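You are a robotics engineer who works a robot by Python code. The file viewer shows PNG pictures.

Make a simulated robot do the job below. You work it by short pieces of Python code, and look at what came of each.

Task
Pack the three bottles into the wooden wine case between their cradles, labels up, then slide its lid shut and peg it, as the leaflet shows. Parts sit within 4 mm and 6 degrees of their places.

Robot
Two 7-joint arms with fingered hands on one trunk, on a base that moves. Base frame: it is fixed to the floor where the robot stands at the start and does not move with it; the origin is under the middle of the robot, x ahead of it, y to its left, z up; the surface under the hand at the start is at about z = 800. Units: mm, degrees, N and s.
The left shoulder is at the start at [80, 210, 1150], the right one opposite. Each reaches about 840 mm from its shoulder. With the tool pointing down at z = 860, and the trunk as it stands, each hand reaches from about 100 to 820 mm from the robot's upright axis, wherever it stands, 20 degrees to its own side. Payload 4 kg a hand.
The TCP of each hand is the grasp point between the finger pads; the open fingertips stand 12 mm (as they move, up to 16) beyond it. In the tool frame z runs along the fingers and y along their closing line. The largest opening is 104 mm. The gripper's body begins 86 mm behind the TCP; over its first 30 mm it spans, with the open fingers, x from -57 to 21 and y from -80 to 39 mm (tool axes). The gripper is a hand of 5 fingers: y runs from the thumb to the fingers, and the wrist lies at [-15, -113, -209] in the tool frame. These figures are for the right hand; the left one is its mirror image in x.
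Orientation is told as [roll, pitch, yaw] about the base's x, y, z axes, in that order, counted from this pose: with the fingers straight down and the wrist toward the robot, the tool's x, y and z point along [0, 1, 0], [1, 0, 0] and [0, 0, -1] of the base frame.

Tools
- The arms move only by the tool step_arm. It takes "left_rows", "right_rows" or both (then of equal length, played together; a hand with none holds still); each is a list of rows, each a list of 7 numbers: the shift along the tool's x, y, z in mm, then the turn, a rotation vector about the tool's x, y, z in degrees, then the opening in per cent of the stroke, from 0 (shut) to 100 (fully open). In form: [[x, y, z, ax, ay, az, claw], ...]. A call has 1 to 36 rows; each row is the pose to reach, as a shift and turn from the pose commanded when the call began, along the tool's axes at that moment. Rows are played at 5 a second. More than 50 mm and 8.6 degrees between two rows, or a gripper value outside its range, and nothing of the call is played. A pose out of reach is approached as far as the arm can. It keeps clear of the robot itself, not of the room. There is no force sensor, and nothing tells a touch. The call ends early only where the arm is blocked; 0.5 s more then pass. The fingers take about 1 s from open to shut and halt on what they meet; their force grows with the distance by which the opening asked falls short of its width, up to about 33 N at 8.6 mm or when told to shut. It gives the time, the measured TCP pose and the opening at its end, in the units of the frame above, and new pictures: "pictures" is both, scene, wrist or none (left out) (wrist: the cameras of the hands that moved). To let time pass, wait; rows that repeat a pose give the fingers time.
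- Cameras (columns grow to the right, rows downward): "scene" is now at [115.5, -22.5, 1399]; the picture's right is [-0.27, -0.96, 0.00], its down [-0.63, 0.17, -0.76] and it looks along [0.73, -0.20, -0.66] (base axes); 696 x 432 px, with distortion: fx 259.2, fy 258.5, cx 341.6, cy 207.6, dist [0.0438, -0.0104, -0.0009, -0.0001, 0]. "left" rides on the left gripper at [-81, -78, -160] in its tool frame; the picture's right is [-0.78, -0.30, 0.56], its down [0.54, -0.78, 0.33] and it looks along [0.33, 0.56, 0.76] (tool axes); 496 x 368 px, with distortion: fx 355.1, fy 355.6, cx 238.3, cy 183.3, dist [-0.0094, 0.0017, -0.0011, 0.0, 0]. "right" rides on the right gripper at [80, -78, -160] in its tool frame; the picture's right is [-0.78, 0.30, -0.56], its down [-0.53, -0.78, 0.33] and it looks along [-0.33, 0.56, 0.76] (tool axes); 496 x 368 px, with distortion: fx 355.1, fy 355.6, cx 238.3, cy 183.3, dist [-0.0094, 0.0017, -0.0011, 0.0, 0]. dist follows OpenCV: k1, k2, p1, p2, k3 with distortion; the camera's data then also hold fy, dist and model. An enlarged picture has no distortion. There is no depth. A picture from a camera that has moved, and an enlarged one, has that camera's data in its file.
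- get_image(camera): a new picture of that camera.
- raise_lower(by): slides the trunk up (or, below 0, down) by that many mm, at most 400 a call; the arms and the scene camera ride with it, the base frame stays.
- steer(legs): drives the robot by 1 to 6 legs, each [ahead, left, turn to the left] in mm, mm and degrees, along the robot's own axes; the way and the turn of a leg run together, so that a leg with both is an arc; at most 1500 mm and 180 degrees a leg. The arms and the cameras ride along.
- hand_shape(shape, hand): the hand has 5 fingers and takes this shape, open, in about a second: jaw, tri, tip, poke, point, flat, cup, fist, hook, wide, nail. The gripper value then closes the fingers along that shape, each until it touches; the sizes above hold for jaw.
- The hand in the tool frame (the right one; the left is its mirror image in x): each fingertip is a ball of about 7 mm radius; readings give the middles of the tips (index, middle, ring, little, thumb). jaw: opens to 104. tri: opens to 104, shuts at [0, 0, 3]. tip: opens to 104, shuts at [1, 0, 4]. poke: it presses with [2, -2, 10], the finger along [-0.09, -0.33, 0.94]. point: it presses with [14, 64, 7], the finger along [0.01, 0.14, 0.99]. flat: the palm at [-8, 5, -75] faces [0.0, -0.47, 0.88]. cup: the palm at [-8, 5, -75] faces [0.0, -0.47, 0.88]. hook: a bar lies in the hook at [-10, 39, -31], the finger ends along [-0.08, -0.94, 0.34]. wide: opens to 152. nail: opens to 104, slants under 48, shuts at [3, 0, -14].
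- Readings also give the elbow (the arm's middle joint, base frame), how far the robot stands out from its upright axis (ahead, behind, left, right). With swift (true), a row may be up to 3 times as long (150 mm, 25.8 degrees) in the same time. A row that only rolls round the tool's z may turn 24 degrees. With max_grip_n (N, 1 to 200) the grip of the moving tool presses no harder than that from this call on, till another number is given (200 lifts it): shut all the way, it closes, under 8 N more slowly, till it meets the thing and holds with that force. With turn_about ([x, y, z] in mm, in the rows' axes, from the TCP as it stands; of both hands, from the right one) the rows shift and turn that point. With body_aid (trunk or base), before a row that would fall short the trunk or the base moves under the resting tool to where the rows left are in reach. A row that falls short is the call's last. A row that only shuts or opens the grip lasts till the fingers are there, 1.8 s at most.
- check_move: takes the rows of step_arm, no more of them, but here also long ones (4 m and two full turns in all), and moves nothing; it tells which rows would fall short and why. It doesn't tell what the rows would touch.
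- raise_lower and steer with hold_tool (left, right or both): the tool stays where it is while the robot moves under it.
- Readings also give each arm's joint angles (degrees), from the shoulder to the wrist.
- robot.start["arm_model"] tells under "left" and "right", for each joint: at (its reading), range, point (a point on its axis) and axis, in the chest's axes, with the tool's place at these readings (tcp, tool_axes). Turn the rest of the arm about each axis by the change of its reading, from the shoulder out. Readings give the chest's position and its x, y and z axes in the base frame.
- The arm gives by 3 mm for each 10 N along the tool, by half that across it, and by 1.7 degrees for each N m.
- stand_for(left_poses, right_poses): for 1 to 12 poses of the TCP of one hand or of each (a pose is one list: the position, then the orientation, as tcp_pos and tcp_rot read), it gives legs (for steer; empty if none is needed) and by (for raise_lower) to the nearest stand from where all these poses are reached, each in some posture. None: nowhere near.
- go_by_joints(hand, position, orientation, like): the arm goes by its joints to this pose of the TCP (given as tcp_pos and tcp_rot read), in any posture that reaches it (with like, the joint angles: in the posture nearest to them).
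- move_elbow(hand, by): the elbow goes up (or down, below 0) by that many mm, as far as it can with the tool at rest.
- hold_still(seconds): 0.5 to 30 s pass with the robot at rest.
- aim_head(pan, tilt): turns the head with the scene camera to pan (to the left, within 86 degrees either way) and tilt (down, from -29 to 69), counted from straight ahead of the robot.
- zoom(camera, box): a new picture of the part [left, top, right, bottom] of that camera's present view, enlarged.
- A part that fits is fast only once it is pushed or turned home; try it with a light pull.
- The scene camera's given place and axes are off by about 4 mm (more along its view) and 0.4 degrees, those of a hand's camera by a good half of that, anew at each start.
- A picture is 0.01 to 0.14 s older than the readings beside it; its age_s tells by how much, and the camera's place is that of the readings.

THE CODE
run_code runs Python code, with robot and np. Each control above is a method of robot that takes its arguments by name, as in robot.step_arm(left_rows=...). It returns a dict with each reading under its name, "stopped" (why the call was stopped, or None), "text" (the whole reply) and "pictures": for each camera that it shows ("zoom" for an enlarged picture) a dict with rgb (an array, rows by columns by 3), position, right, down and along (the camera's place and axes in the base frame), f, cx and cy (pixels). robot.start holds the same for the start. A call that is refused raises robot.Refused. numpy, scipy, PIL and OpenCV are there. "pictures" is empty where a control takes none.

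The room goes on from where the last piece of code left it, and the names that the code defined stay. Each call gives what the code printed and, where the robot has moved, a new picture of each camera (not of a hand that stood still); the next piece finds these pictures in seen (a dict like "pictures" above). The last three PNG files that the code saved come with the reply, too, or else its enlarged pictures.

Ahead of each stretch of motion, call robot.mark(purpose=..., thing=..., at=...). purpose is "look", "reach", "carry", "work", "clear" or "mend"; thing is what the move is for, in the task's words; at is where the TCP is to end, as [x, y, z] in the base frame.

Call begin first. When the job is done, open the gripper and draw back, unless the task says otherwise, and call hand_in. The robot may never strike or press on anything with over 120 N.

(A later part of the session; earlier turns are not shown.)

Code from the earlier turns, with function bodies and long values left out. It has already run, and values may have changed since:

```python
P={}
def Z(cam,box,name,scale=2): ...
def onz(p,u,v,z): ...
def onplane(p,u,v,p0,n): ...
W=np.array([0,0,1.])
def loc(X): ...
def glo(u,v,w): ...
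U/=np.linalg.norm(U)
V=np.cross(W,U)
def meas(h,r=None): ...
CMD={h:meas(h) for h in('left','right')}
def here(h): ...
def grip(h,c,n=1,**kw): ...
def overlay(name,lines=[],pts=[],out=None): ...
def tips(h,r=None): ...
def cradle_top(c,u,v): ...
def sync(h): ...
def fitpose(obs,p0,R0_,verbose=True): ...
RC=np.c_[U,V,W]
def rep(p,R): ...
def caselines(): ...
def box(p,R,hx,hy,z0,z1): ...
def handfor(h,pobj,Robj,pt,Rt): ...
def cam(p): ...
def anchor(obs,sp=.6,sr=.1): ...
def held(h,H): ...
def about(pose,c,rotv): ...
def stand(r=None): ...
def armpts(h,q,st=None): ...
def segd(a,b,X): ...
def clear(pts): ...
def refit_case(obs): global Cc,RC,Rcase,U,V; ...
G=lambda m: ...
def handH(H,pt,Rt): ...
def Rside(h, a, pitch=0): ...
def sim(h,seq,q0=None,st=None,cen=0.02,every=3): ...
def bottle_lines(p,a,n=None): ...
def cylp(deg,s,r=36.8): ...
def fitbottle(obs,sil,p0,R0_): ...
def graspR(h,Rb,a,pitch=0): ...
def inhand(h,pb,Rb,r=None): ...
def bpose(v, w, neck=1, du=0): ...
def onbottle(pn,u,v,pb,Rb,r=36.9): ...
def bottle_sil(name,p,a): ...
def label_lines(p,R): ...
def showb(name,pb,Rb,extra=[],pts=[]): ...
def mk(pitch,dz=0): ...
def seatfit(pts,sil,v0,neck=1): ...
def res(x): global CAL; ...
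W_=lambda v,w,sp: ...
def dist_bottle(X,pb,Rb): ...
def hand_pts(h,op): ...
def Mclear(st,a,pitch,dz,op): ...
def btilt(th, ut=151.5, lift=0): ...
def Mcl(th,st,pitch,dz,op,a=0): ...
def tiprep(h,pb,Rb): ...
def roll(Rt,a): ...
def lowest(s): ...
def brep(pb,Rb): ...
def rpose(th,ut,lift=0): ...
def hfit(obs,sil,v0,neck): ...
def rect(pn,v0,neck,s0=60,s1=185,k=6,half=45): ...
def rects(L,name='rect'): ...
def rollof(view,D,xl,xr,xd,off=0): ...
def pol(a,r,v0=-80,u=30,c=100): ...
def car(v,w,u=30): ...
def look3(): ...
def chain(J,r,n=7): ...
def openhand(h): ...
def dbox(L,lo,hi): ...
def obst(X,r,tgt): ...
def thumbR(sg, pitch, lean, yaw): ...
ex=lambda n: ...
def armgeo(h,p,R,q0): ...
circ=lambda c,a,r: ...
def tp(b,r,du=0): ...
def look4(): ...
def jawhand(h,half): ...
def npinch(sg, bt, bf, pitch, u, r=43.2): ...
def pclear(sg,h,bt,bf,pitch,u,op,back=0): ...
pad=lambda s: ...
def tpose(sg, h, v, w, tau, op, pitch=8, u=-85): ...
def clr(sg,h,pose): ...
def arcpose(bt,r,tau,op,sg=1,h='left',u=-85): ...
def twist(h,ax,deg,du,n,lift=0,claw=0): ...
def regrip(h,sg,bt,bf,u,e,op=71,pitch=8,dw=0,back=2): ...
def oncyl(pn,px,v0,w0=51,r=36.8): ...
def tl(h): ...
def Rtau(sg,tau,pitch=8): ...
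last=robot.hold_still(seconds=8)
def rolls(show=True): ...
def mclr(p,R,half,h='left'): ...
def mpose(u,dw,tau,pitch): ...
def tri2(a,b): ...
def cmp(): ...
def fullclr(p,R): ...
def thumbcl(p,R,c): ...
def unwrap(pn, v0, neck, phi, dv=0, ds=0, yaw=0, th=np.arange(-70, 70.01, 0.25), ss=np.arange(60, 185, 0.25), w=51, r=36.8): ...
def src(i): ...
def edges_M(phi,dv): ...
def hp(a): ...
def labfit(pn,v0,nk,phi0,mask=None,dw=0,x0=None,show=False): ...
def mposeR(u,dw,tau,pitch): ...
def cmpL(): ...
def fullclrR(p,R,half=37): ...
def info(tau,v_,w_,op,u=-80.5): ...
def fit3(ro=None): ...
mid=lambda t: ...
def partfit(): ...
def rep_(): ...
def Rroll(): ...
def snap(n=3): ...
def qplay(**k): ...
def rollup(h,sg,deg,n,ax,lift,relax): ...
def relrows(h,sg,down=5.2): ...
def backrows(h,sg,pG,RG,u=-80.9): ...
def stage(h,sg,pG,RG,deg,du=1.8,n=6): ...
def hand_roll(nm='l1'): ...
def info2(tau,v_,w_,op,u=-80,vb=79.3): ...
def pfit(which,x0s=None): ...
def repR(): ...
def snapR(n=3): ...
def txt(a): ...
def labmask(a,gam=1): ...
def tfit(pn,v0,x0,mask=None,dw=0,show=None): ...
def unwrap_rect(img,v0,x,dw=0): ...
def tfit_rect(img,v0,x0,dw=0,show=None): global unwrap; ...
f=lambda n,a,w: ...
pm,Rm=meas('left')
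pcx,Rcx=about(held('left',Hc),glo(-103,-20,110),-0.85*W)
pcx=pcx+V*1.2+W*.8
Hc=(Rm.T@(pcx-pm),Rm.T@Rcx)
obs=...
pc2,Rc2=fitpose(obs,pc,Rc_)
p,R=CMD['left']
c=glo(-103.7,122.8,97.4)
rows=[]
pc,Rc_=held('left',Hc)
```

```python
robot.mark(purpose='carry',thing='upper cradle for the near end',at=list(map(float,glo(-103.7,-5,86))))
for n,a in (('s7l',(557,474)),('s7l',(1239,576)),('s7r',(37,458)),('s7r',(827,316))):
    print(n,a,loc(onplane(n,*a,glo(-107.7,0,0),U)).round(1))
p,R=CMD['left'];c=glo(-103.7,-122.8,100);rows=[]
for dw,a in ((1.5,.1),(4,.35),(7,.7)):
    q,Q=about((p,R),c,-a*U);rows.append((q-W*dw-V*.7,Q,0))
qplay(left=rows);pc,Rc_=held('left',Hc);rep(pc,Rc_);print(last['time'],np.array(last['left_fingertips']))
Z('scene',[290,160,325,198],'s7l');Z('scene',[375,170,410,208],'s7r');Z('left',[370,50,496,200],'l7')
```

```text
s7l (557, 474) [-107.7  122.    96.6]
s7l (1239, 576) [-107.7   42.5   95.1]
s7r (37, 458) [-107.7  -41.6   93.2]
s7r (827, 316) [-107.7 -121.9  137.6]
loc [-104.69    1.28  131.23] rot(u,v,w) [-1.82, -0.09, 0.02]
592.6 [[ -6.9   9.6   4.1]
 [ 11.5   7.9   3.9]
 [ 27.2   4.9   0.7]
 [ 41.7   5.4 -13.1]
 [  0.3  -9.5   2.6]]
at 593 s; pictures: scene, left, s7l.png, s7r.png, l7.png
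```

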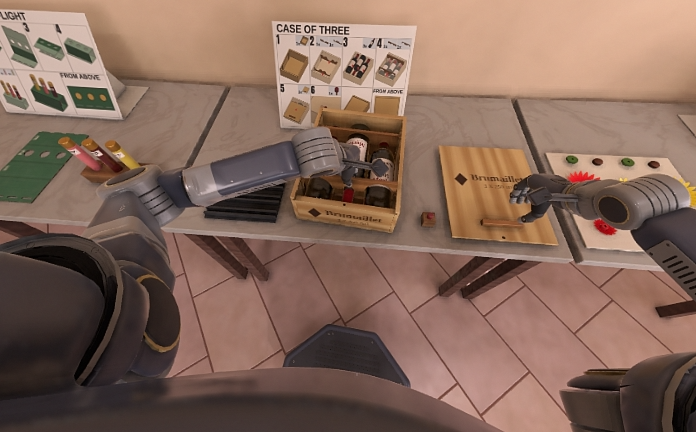

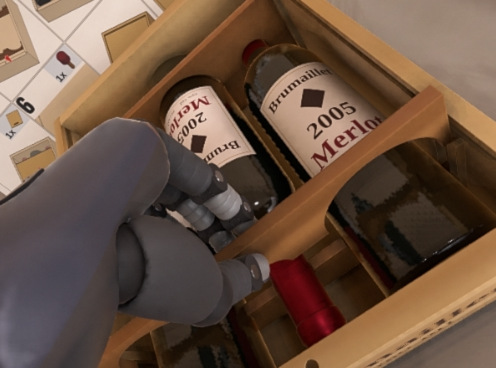

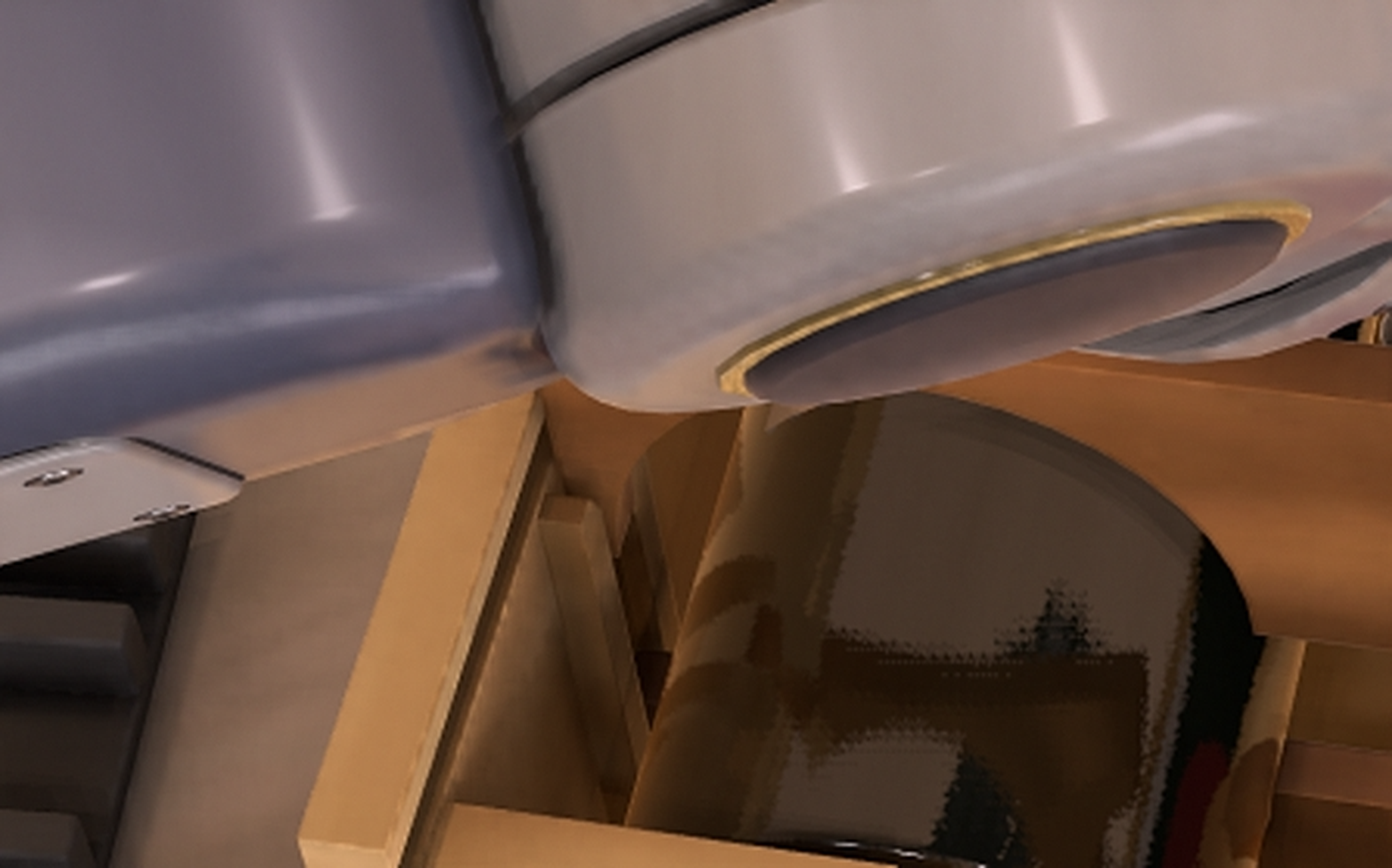

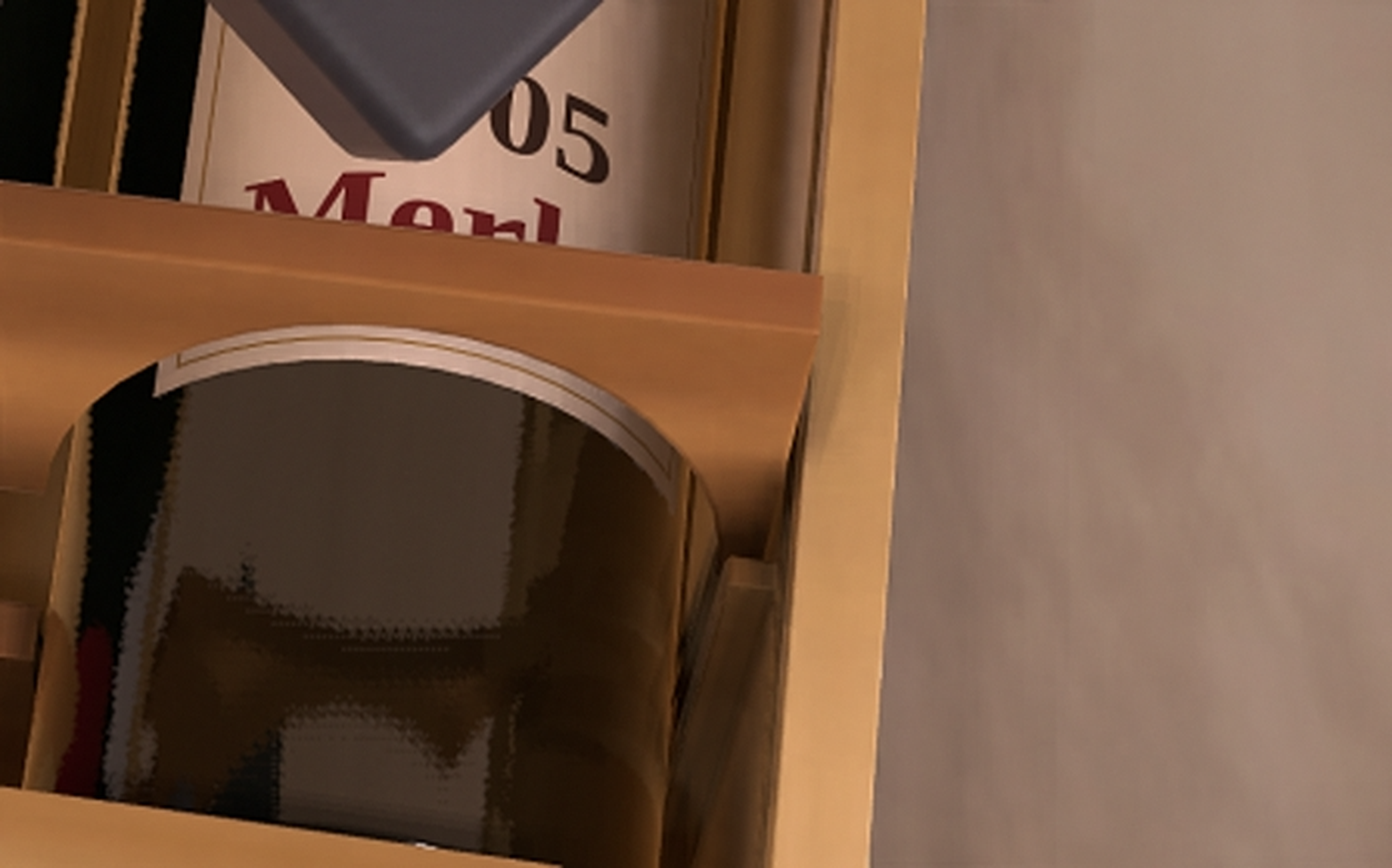

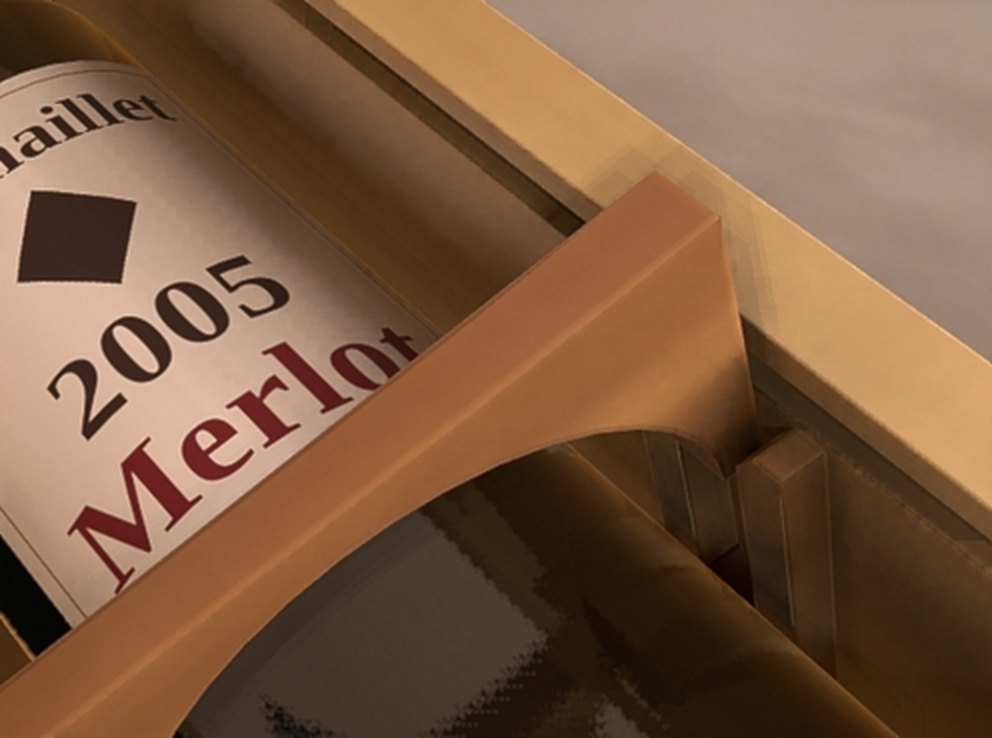

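```python
for n,a in (('s7l',(619,558)),('s7l',(1253,634)),('s7l',(1392,404)),('s7r',(42,491)),('s7r',(0,240)),('s7r',(819,332))):
    print(n,a,loc(onplane(n,*a,glo(-107.7,0,0),U)).round(1))
print(tri2(('s7r',(819,332)),('l7',(721,216))),tri2(('s7r',(823,277)),('l7',(656,171))))
print(loc(onplane('l7',724,478,glo(-109.7,0,0),U)))
```

```text
s7l (619, 558) [-107.7  116.9   81.8]
s7l (1253, 634) [-107.7   41.5   84.2]
s7l (1392, 404) [-107.7   24.4  130.2]
s7r (42, 491) [-107.7  -42.3   87.1]
s7r (0, 240) [-107.7  -34.9  131.6]
s7r (819, 332) [-107.7 -121.3  134.7]
(array([-109.9, -120.8,  137.2]), array([-0.4,  0.3, -0.3])) (array([-102. , -120.9,  136.4]), array([-0.4,  0.2, -0.3]))
[-109.7  -117.82   91.66]
at 593 s; pictures: none, as the robot has not moved
```

```python
p,R=CMD['left'];c=glo(-103.7,0,105);rows=[]
for dw,a in ((2,.7),(5,1.4),(10,1.5),(15,1.5)):
    q,Q=about((p,R),c,a*U);rows.append((q-W*dw+U*.7,Q,0))
qplay(left=rows);pc,Rc_=held('left',Hc);rep(pc,Rc_);print(last['time'],np.array(last['left_fingertips']))
Z('scene',[295,160,410,215],'s7');Z('left',[370,50,496,200],'l7')
overlay('s7',box(glo(-103.7,0,loc(pc)[2]),RC,4,122.2,0,-45))
```

```text
loc [-102.7     0.13  114.68] rot(u,v,w) [-0.22, -0.21, 0.04]
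593.7 [[ -6.9   9.6   4.1]
 [ 10.5   7.6   4.6]
 [ 27.2   4.9   0.7]
 [ 41.7   5.4 -13.1]
 [  0.3  -9.5   2.6]]
at 594 s; pictures: scene, left, l7.png, s7.png
```

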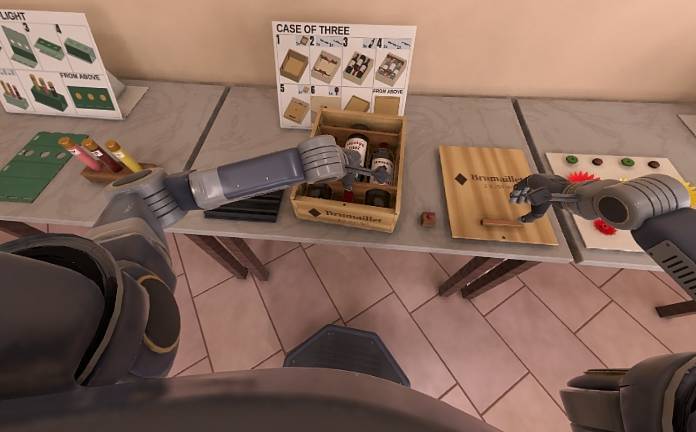

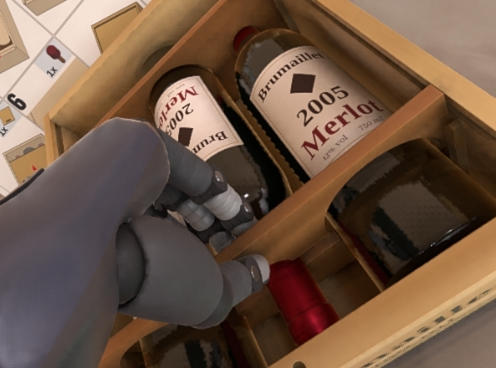

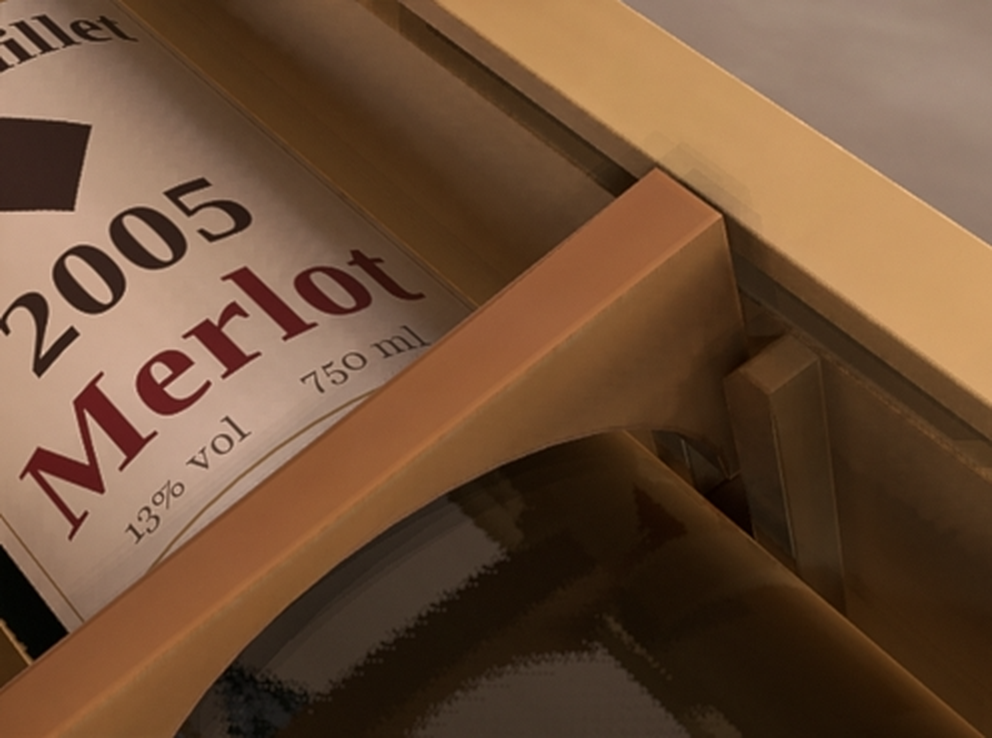

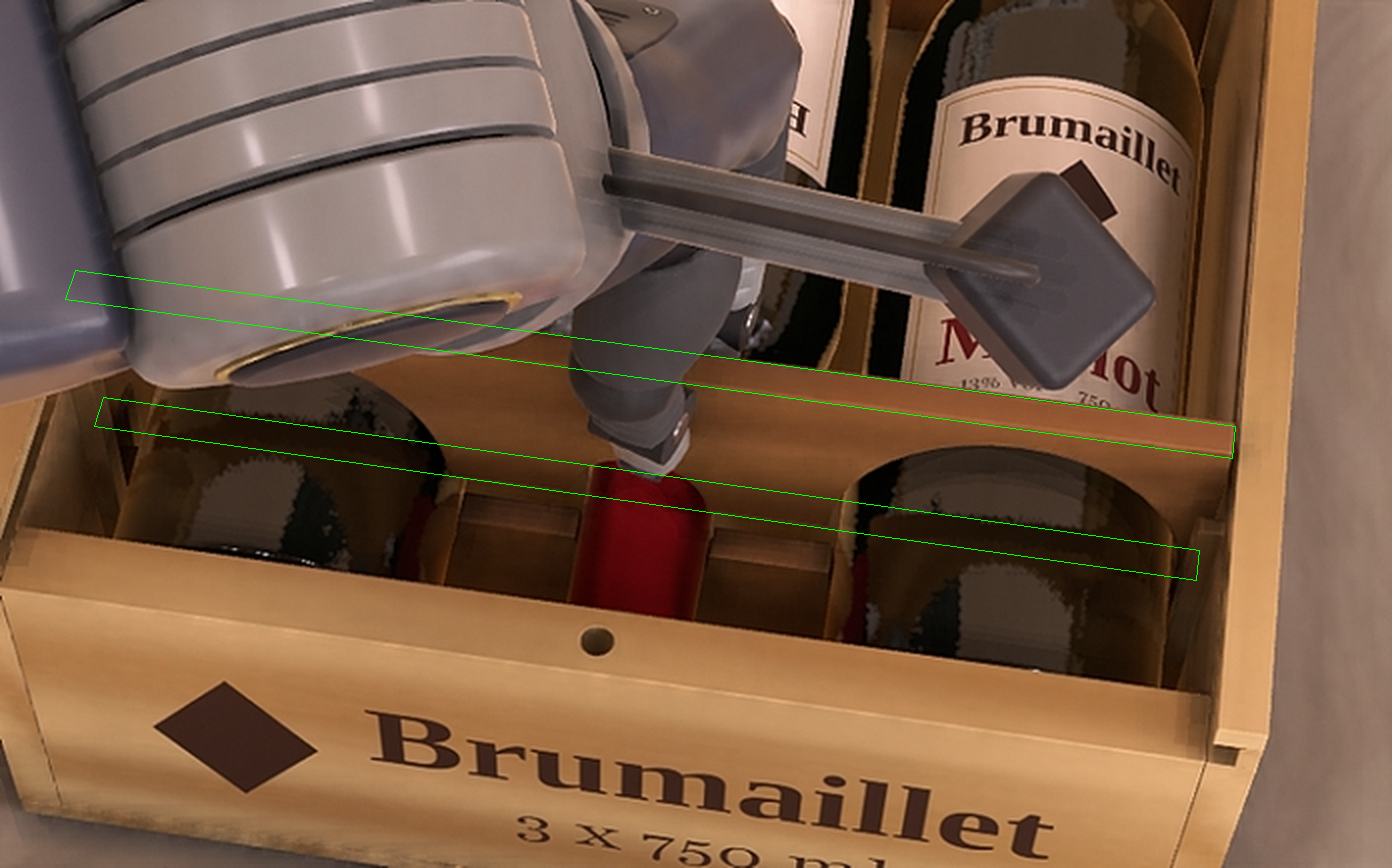

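```python
p,R=CMD['left'];rows=[(p-W*dw-U*.3,R,0) for dw in (4,10,15,18.2)]
qplay(left=rows);pc,Rc_=held('left',Hc);rep(pc,Rc_);print(last['time'],np.array(last['left_fingertips']))
Z('scene',[295,160,410,215],'s7');Z('left',[370,50,496,200],'l7')
overlay('s7',box(glo(-103.7,0,97.2),RC,4,122.2,0,-45))
```

```text
loc [-103.24   -0.61   97.88] rot(u,v,w) [-0.22, -0.21, -0.06]
594.9 [[ -6.9   9.6   4.1]
 [ 10.5   7.6   4.6]
 [ 27.2   4.9   0.7]
 [ 41.7   5.4 -13.1]
 [  0.3  -9.5   2.6]]
at 595 s; pictures: scene, left, l7.png, s7.png
```

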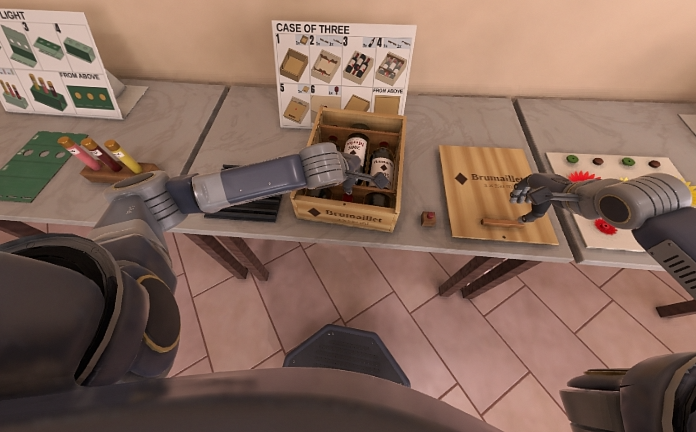

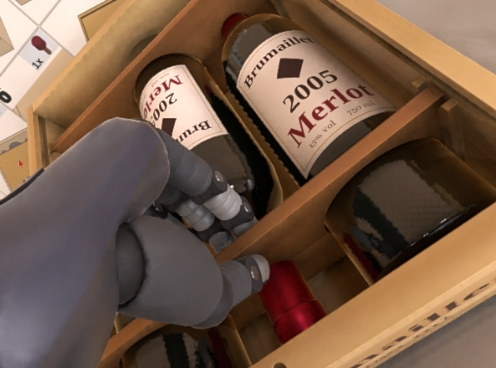

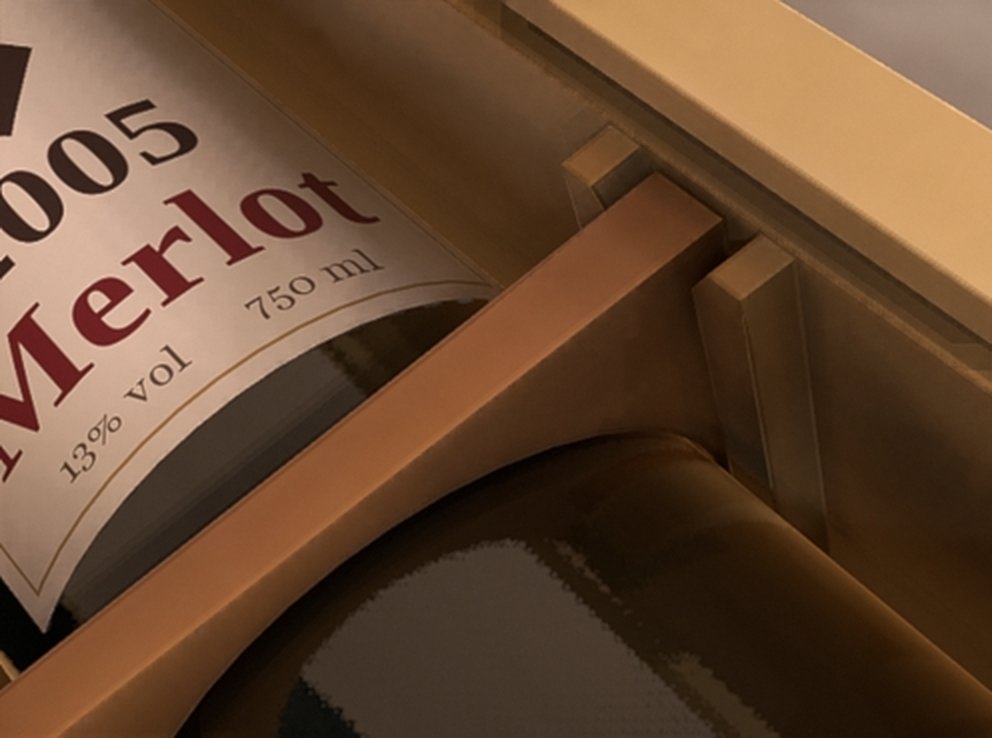

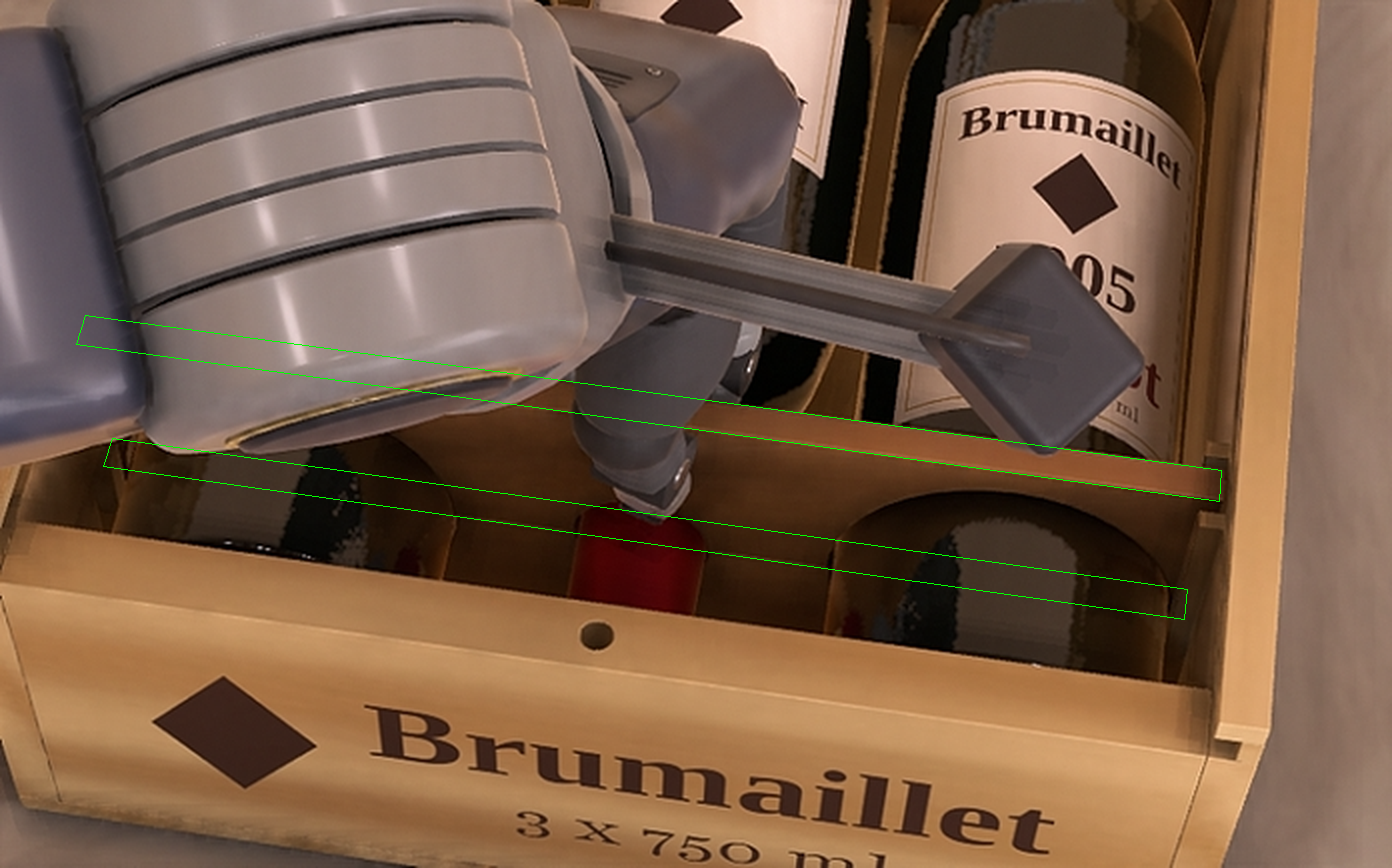

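```python
Z('scene',[405,135,575,255],'s_lid');Z('right',[0,0,496,368],'r_lid');Z('scene',[270,65,420,135],'s_leaf')
```

```text
at 595 s; pictures: s_lid.png, r_lid.png, s_leaf.png
```

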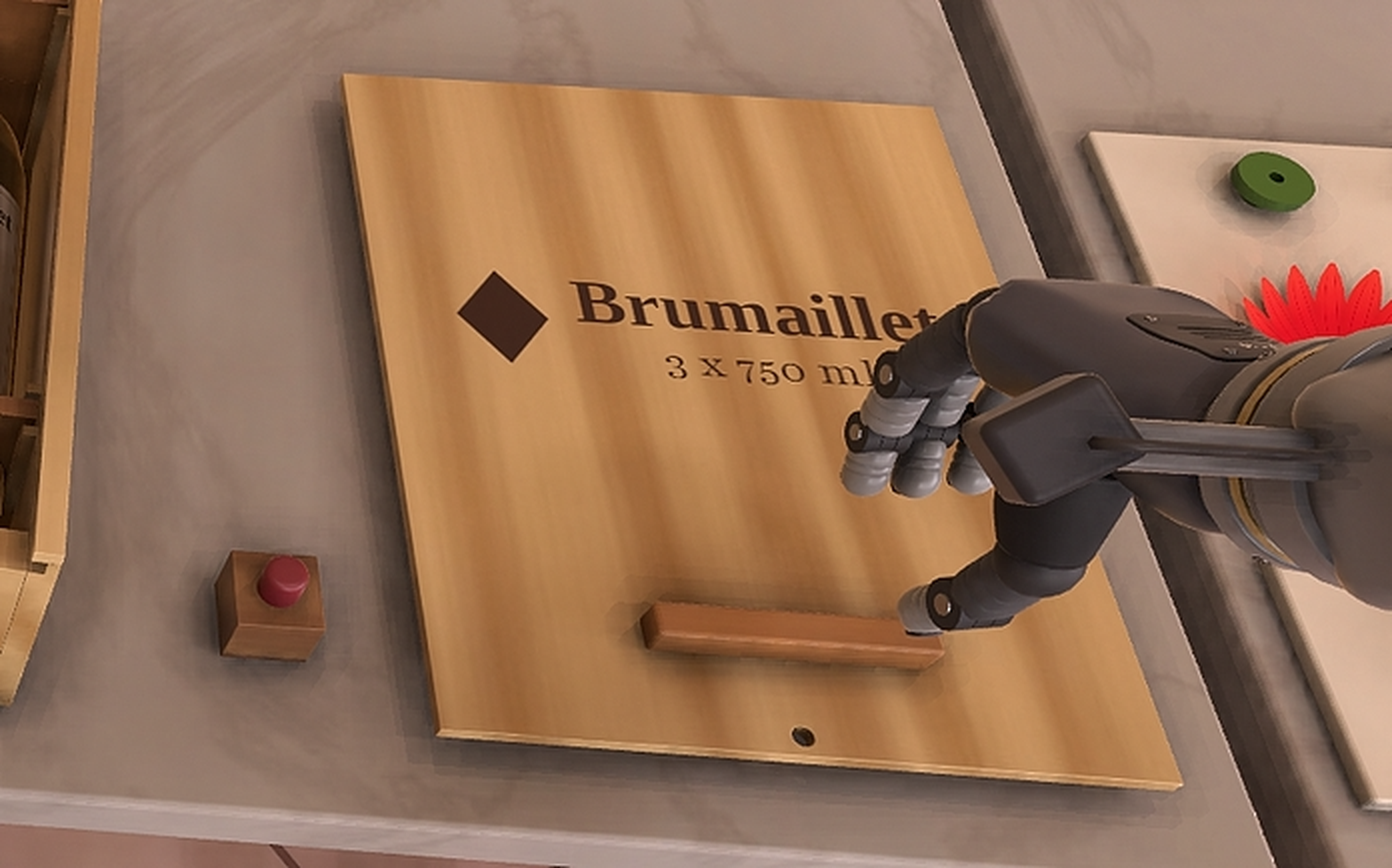

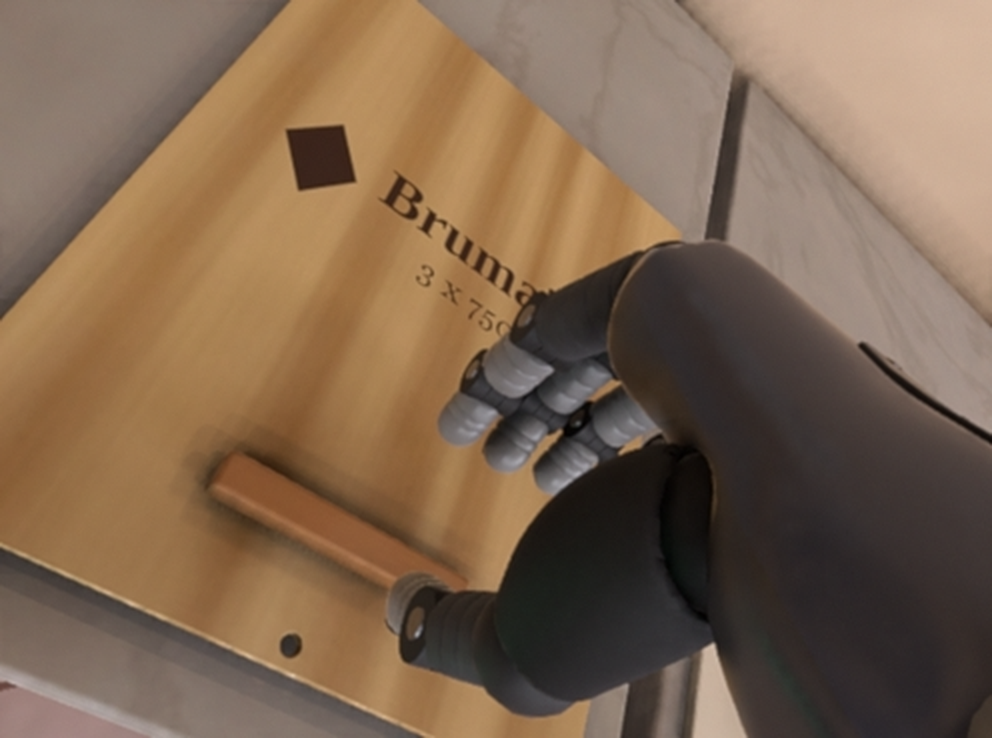

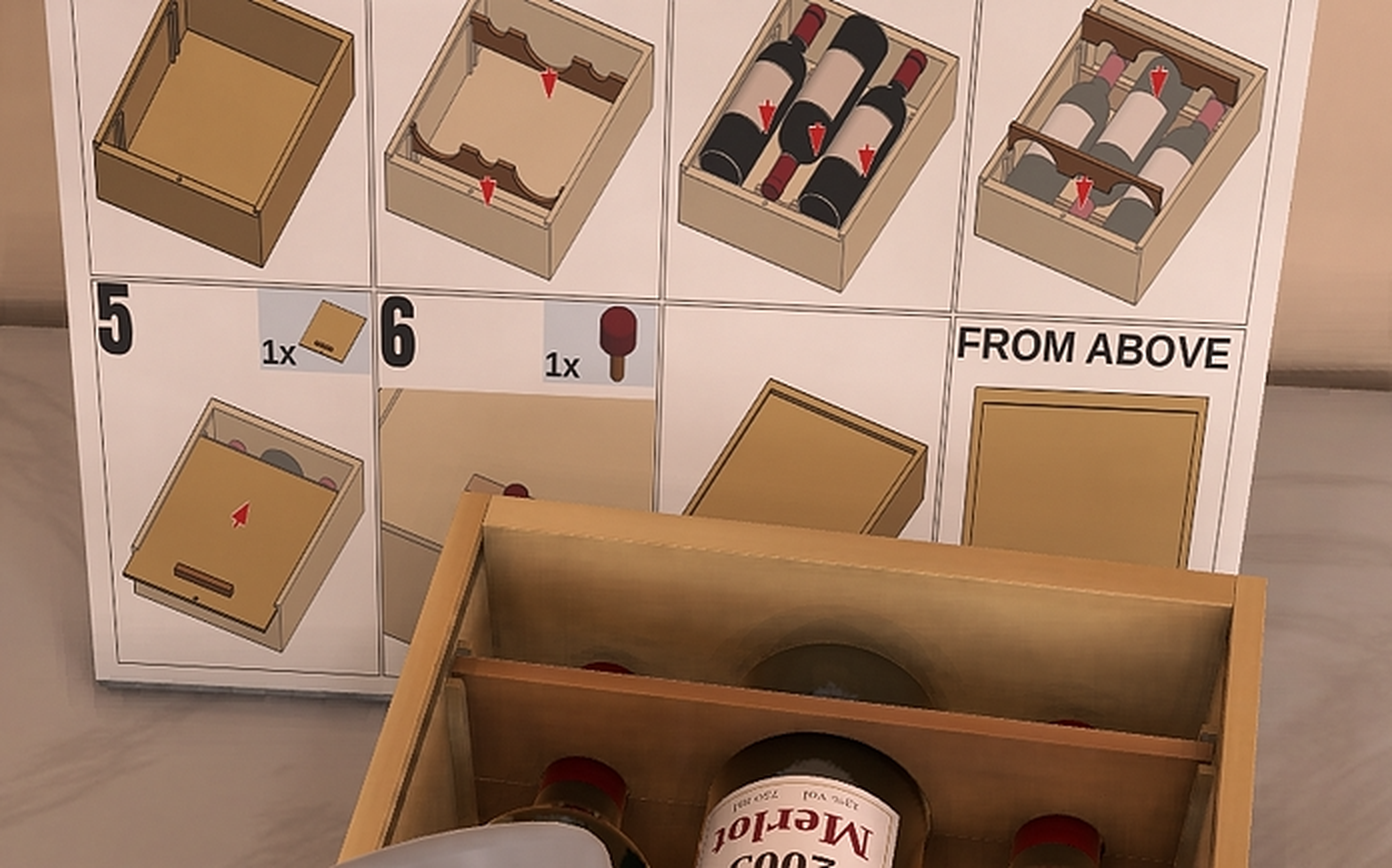

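```python
def tb(a,b):
    r=tri2(a,b);return glo(*r[0]),np.linalg.norm(r[1])
for nm,a,b in [('hole',(803,737),(291,646)),('dtop',(494,271),(343,125)),('dr',(548,317),(356,181)),('db',(513,363),(299,190)),('dl',(457,313),(286,129))]:
    print(nm,tb(('s_lid',a),('r_lid',b)))
Z('scene',[470,205,535,250],'s_cl');Z('right',[70,200,270,350],'r_cl')
```

```text
hole (array([ 475.68, -547.32,  820.  ]), np.float64(1.9646882704388502))
dtop (array([ 685.94, -495.16,  828.6 ]), np.float64(2.0024984394500787))
dr (array([ 660.43, -509.32,  829.5 ]), np.float64(1.7804493814764855))
db (array([ 639.63, -489.06,  829.  ]), np.float64(3.1240998703626617))
dl (array([ 666.24, -474.54,  827.8 ]), np.float64(2.5573423705088842))
at 595 s; pictures: s_cl.png, r_cl.png
```

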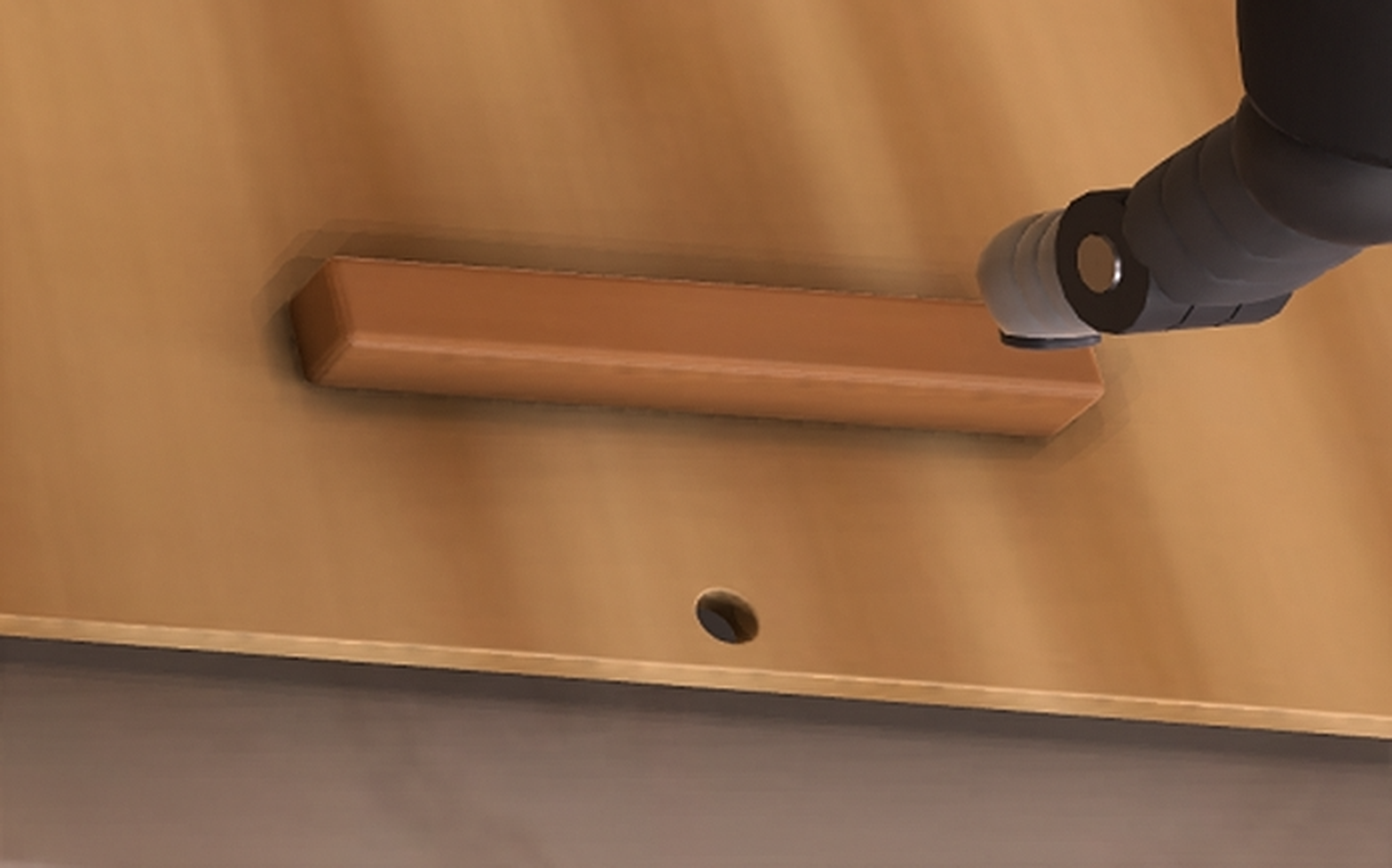

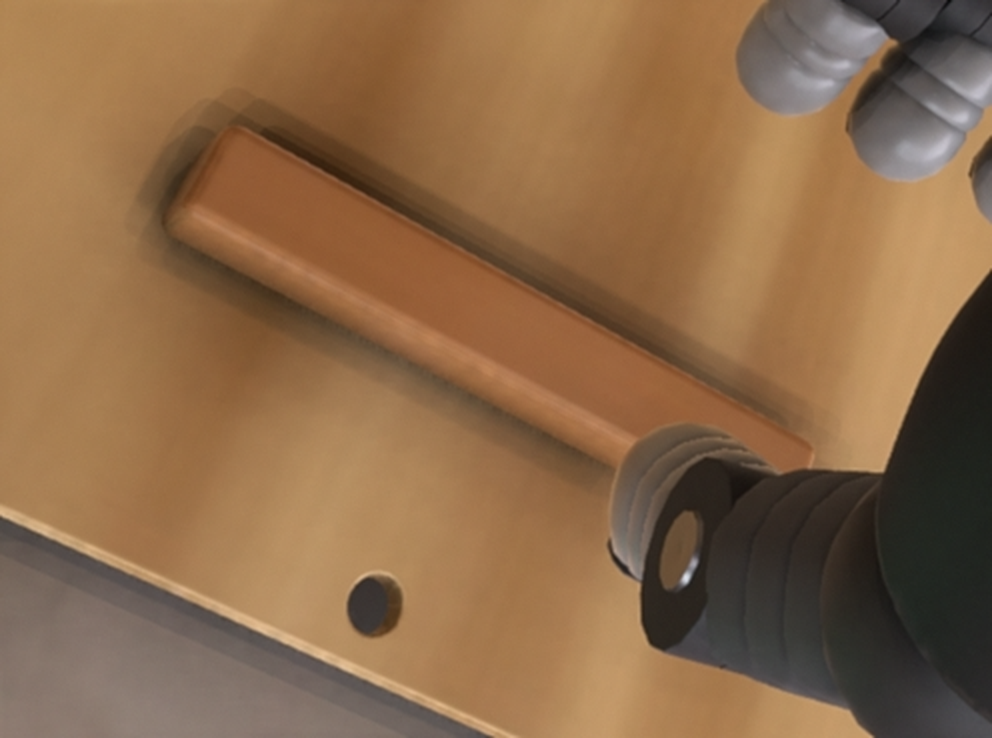

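```python
for z in (818,820,822,824):
    c=[onz('s_lid',*a,z) for a in [(343,73),(933,107),(1183,785),(438,730)]]
    print(z,[x.round(1).tolist() for x in c],[round(np.linalg.norm(c[i]-c[(i+1)%4]),1) for i in range(4)],np.degrees(np.arctan2(*(c[0]-c[3])[[1,0]])).round(2),np.degrees(np.arctan2(*(c[1]-c[2])[[1,0]])).round(2))
    print('  hole s',onz('s_cl',728,616,z).round(1),'r',onz('r_cl',375,604,z).round(1))
    print('  cleat base s',onz('s_cl',311,386,z).round(1),onz('s_cl',1052,437,z).round(1),onz('s_cl',289,305,z).round(1),'r',onz('r_cl',167,237,z).round(1))
    print('  edge r',onz('r_cl',0,507,z).round(1),onz('r_cl',495,735,z).round(1),' s',onz('s_cl',0,615,z).round(1),onz('s_cl',1392,716,z).round(1))
for z in (830,832,834,836):
    print(z,'top s',onz('s_cl',353,335,z).round(1),onz('s_cl',332,255,z).round(1),onz('s_cl',1104,385,z).round(1),' r',onz('r_cl',183,207,z).round(1),onz('r_cl',232,122,z).round(1),onz('r_cl',815,445,z).round(1))
print(P['s_cl']['position'],P['r_cl']['position'])
```

```text
818 [[809.7, -466.1, 818.0], [773.9, -721.2, 818.0], [450.4, -675.7, 818.0], [485.7, -420.1, 818.0]] [np.float64(257.6), np.float64(326.7), np.float64(258.0), np.float64(327.2)] -8.09 -8.01
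  hole s [ 476.  -549.9  818. ] r [ 477.1 -547.2  818. ]
  cleat base s [ 513.2 -505.9  818. ] [ 500.  -603.8  818. ] [ 525.9 -507.1  818. ] r [ 514.3 -503.1  818. ]
  edge r [ 475.9 -496.7  818. ] [ 465.3 -569.5  818. ]  s [ 481.5 -453.1  818. ] [ 457.  -631.6  818. ]
820 [[807.7, -465.0, 820.0], [772.1, -719.3, 820.0], [449.6, -673.9, 820.0], [484.8, -419.1, 820.0]] [np.float64(256.7), np.float64(325.7), np.float64(257.1), np.float64(326.1)] -8.09 -8.01
  hole s [ 475.2 -548.5  820. ] r [ 476.8 -546.6  820. ]
  cleat base s [ 512.2 -504.7  820. ] [ 499.  -602.3  820. ] [ 524.8 -505.8  820. ] r [ 513.8 -502.8  820. ]
  edge r [ 475.6 -496.4  820. ] [ 465.1 -568.6  820. ]  s [ 480.6 -452.   820. ] [ 456.2 -630.   820. ]
822 [[805.7, -463.9, 822.0], [770.2, -717.3, 822.0], [448.8, -672.1, 822.0], [483.9, -418.2, 822.0]] [np.float64(255.9), np.float64(324.6), np.float64(256.3), np.float64(325.1)] -8.09 -8.01
  hole s [ 474.3 -547.1  822. ] r [ 476.6 -545.9  822. ]
  cleat base s [ 511.2 -503.4  822. ] [ 498.1 -600.7  822. ] [ 523.8 -504.6  822. ] r [ 513.2 -502.5  822. ]
  edge r [ 475.4 -496.1  822. ] [ 464.9 -567.7  822. ]  s [ 479.7 -450.9  822. ] [ 455.4 -628.3  822. ]
824 [[803.8, -462.8, 824.0], [768.4, -715.4, 824.0], [448.0, -670.3, 824.0], [483.0, -417.2, 824.0]] [np.float64(255.1), np.float64(323.5), np.float64(255.5), np.float64(324.0)] -8.09 -8.01
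  hole s [ 473.4 -545.7  824. ] r [ 476.3 -545.2  824. ]
  cleat base s [ 510.2 -502.2  824. ] [ 497.1 -599.2  824. ] [ 522.8 -503.3  824. ] r [ 512.7 -502.1  824. ]
  edge r [ 475.2 -495.8  824. ] [ 464.8 -566.8  824. ]  s [ 478.8 -449.9  824. ] [ 454.6 -626.7  824. ]
830 top s [ 514.6 -506.7  830. ] [ 527. -508.  830.] [ 501.6 -604.6  830. ]  r [ 515.4 -501.6  830. ] [ 528.7 -503.4  830. ] [ 514.8 -604.3  830. ]
832 top s [ 513.6 -505.4  832. ] [ 526.  -506.7  832. ] [ 500.6 -603.1  832. ]  r [ 514.8 -501.2  832. ] [ 528. -503.  832.] [ 514.3 -603.1  832. ]
834 top s [ 512.6 -504.2  834. ] [ 524.9 -505.5  834. ] [ 499.6 -601.5  834. ]  r [ 514.3 -500.9  834. ] [ 527.3 -502.7  834. ] [ 513.7 -601.9  834. ]
836 top s [ 511.6 -502.9  836. ] [ 523.8 -504.2  836. ] [ 498.7 -599.9  836. ]  r [ 513.7 -500.6  836. ] [ 526.6 -502.3  836. ] [ 513.1 -600.7  836. ]
[ 211.8 -122.5 1429.6] [ 443.5 -461.2 1063.7]
at 595 s; pictures: none, as the robot has not moved
```

```python
Z('scene',[385,200,407,216],'s_gr');Z('scene',[286,185,308,201],'s_gl')
```

```text
at 595 s; pictures: s_gr.png, s_gl.png
```

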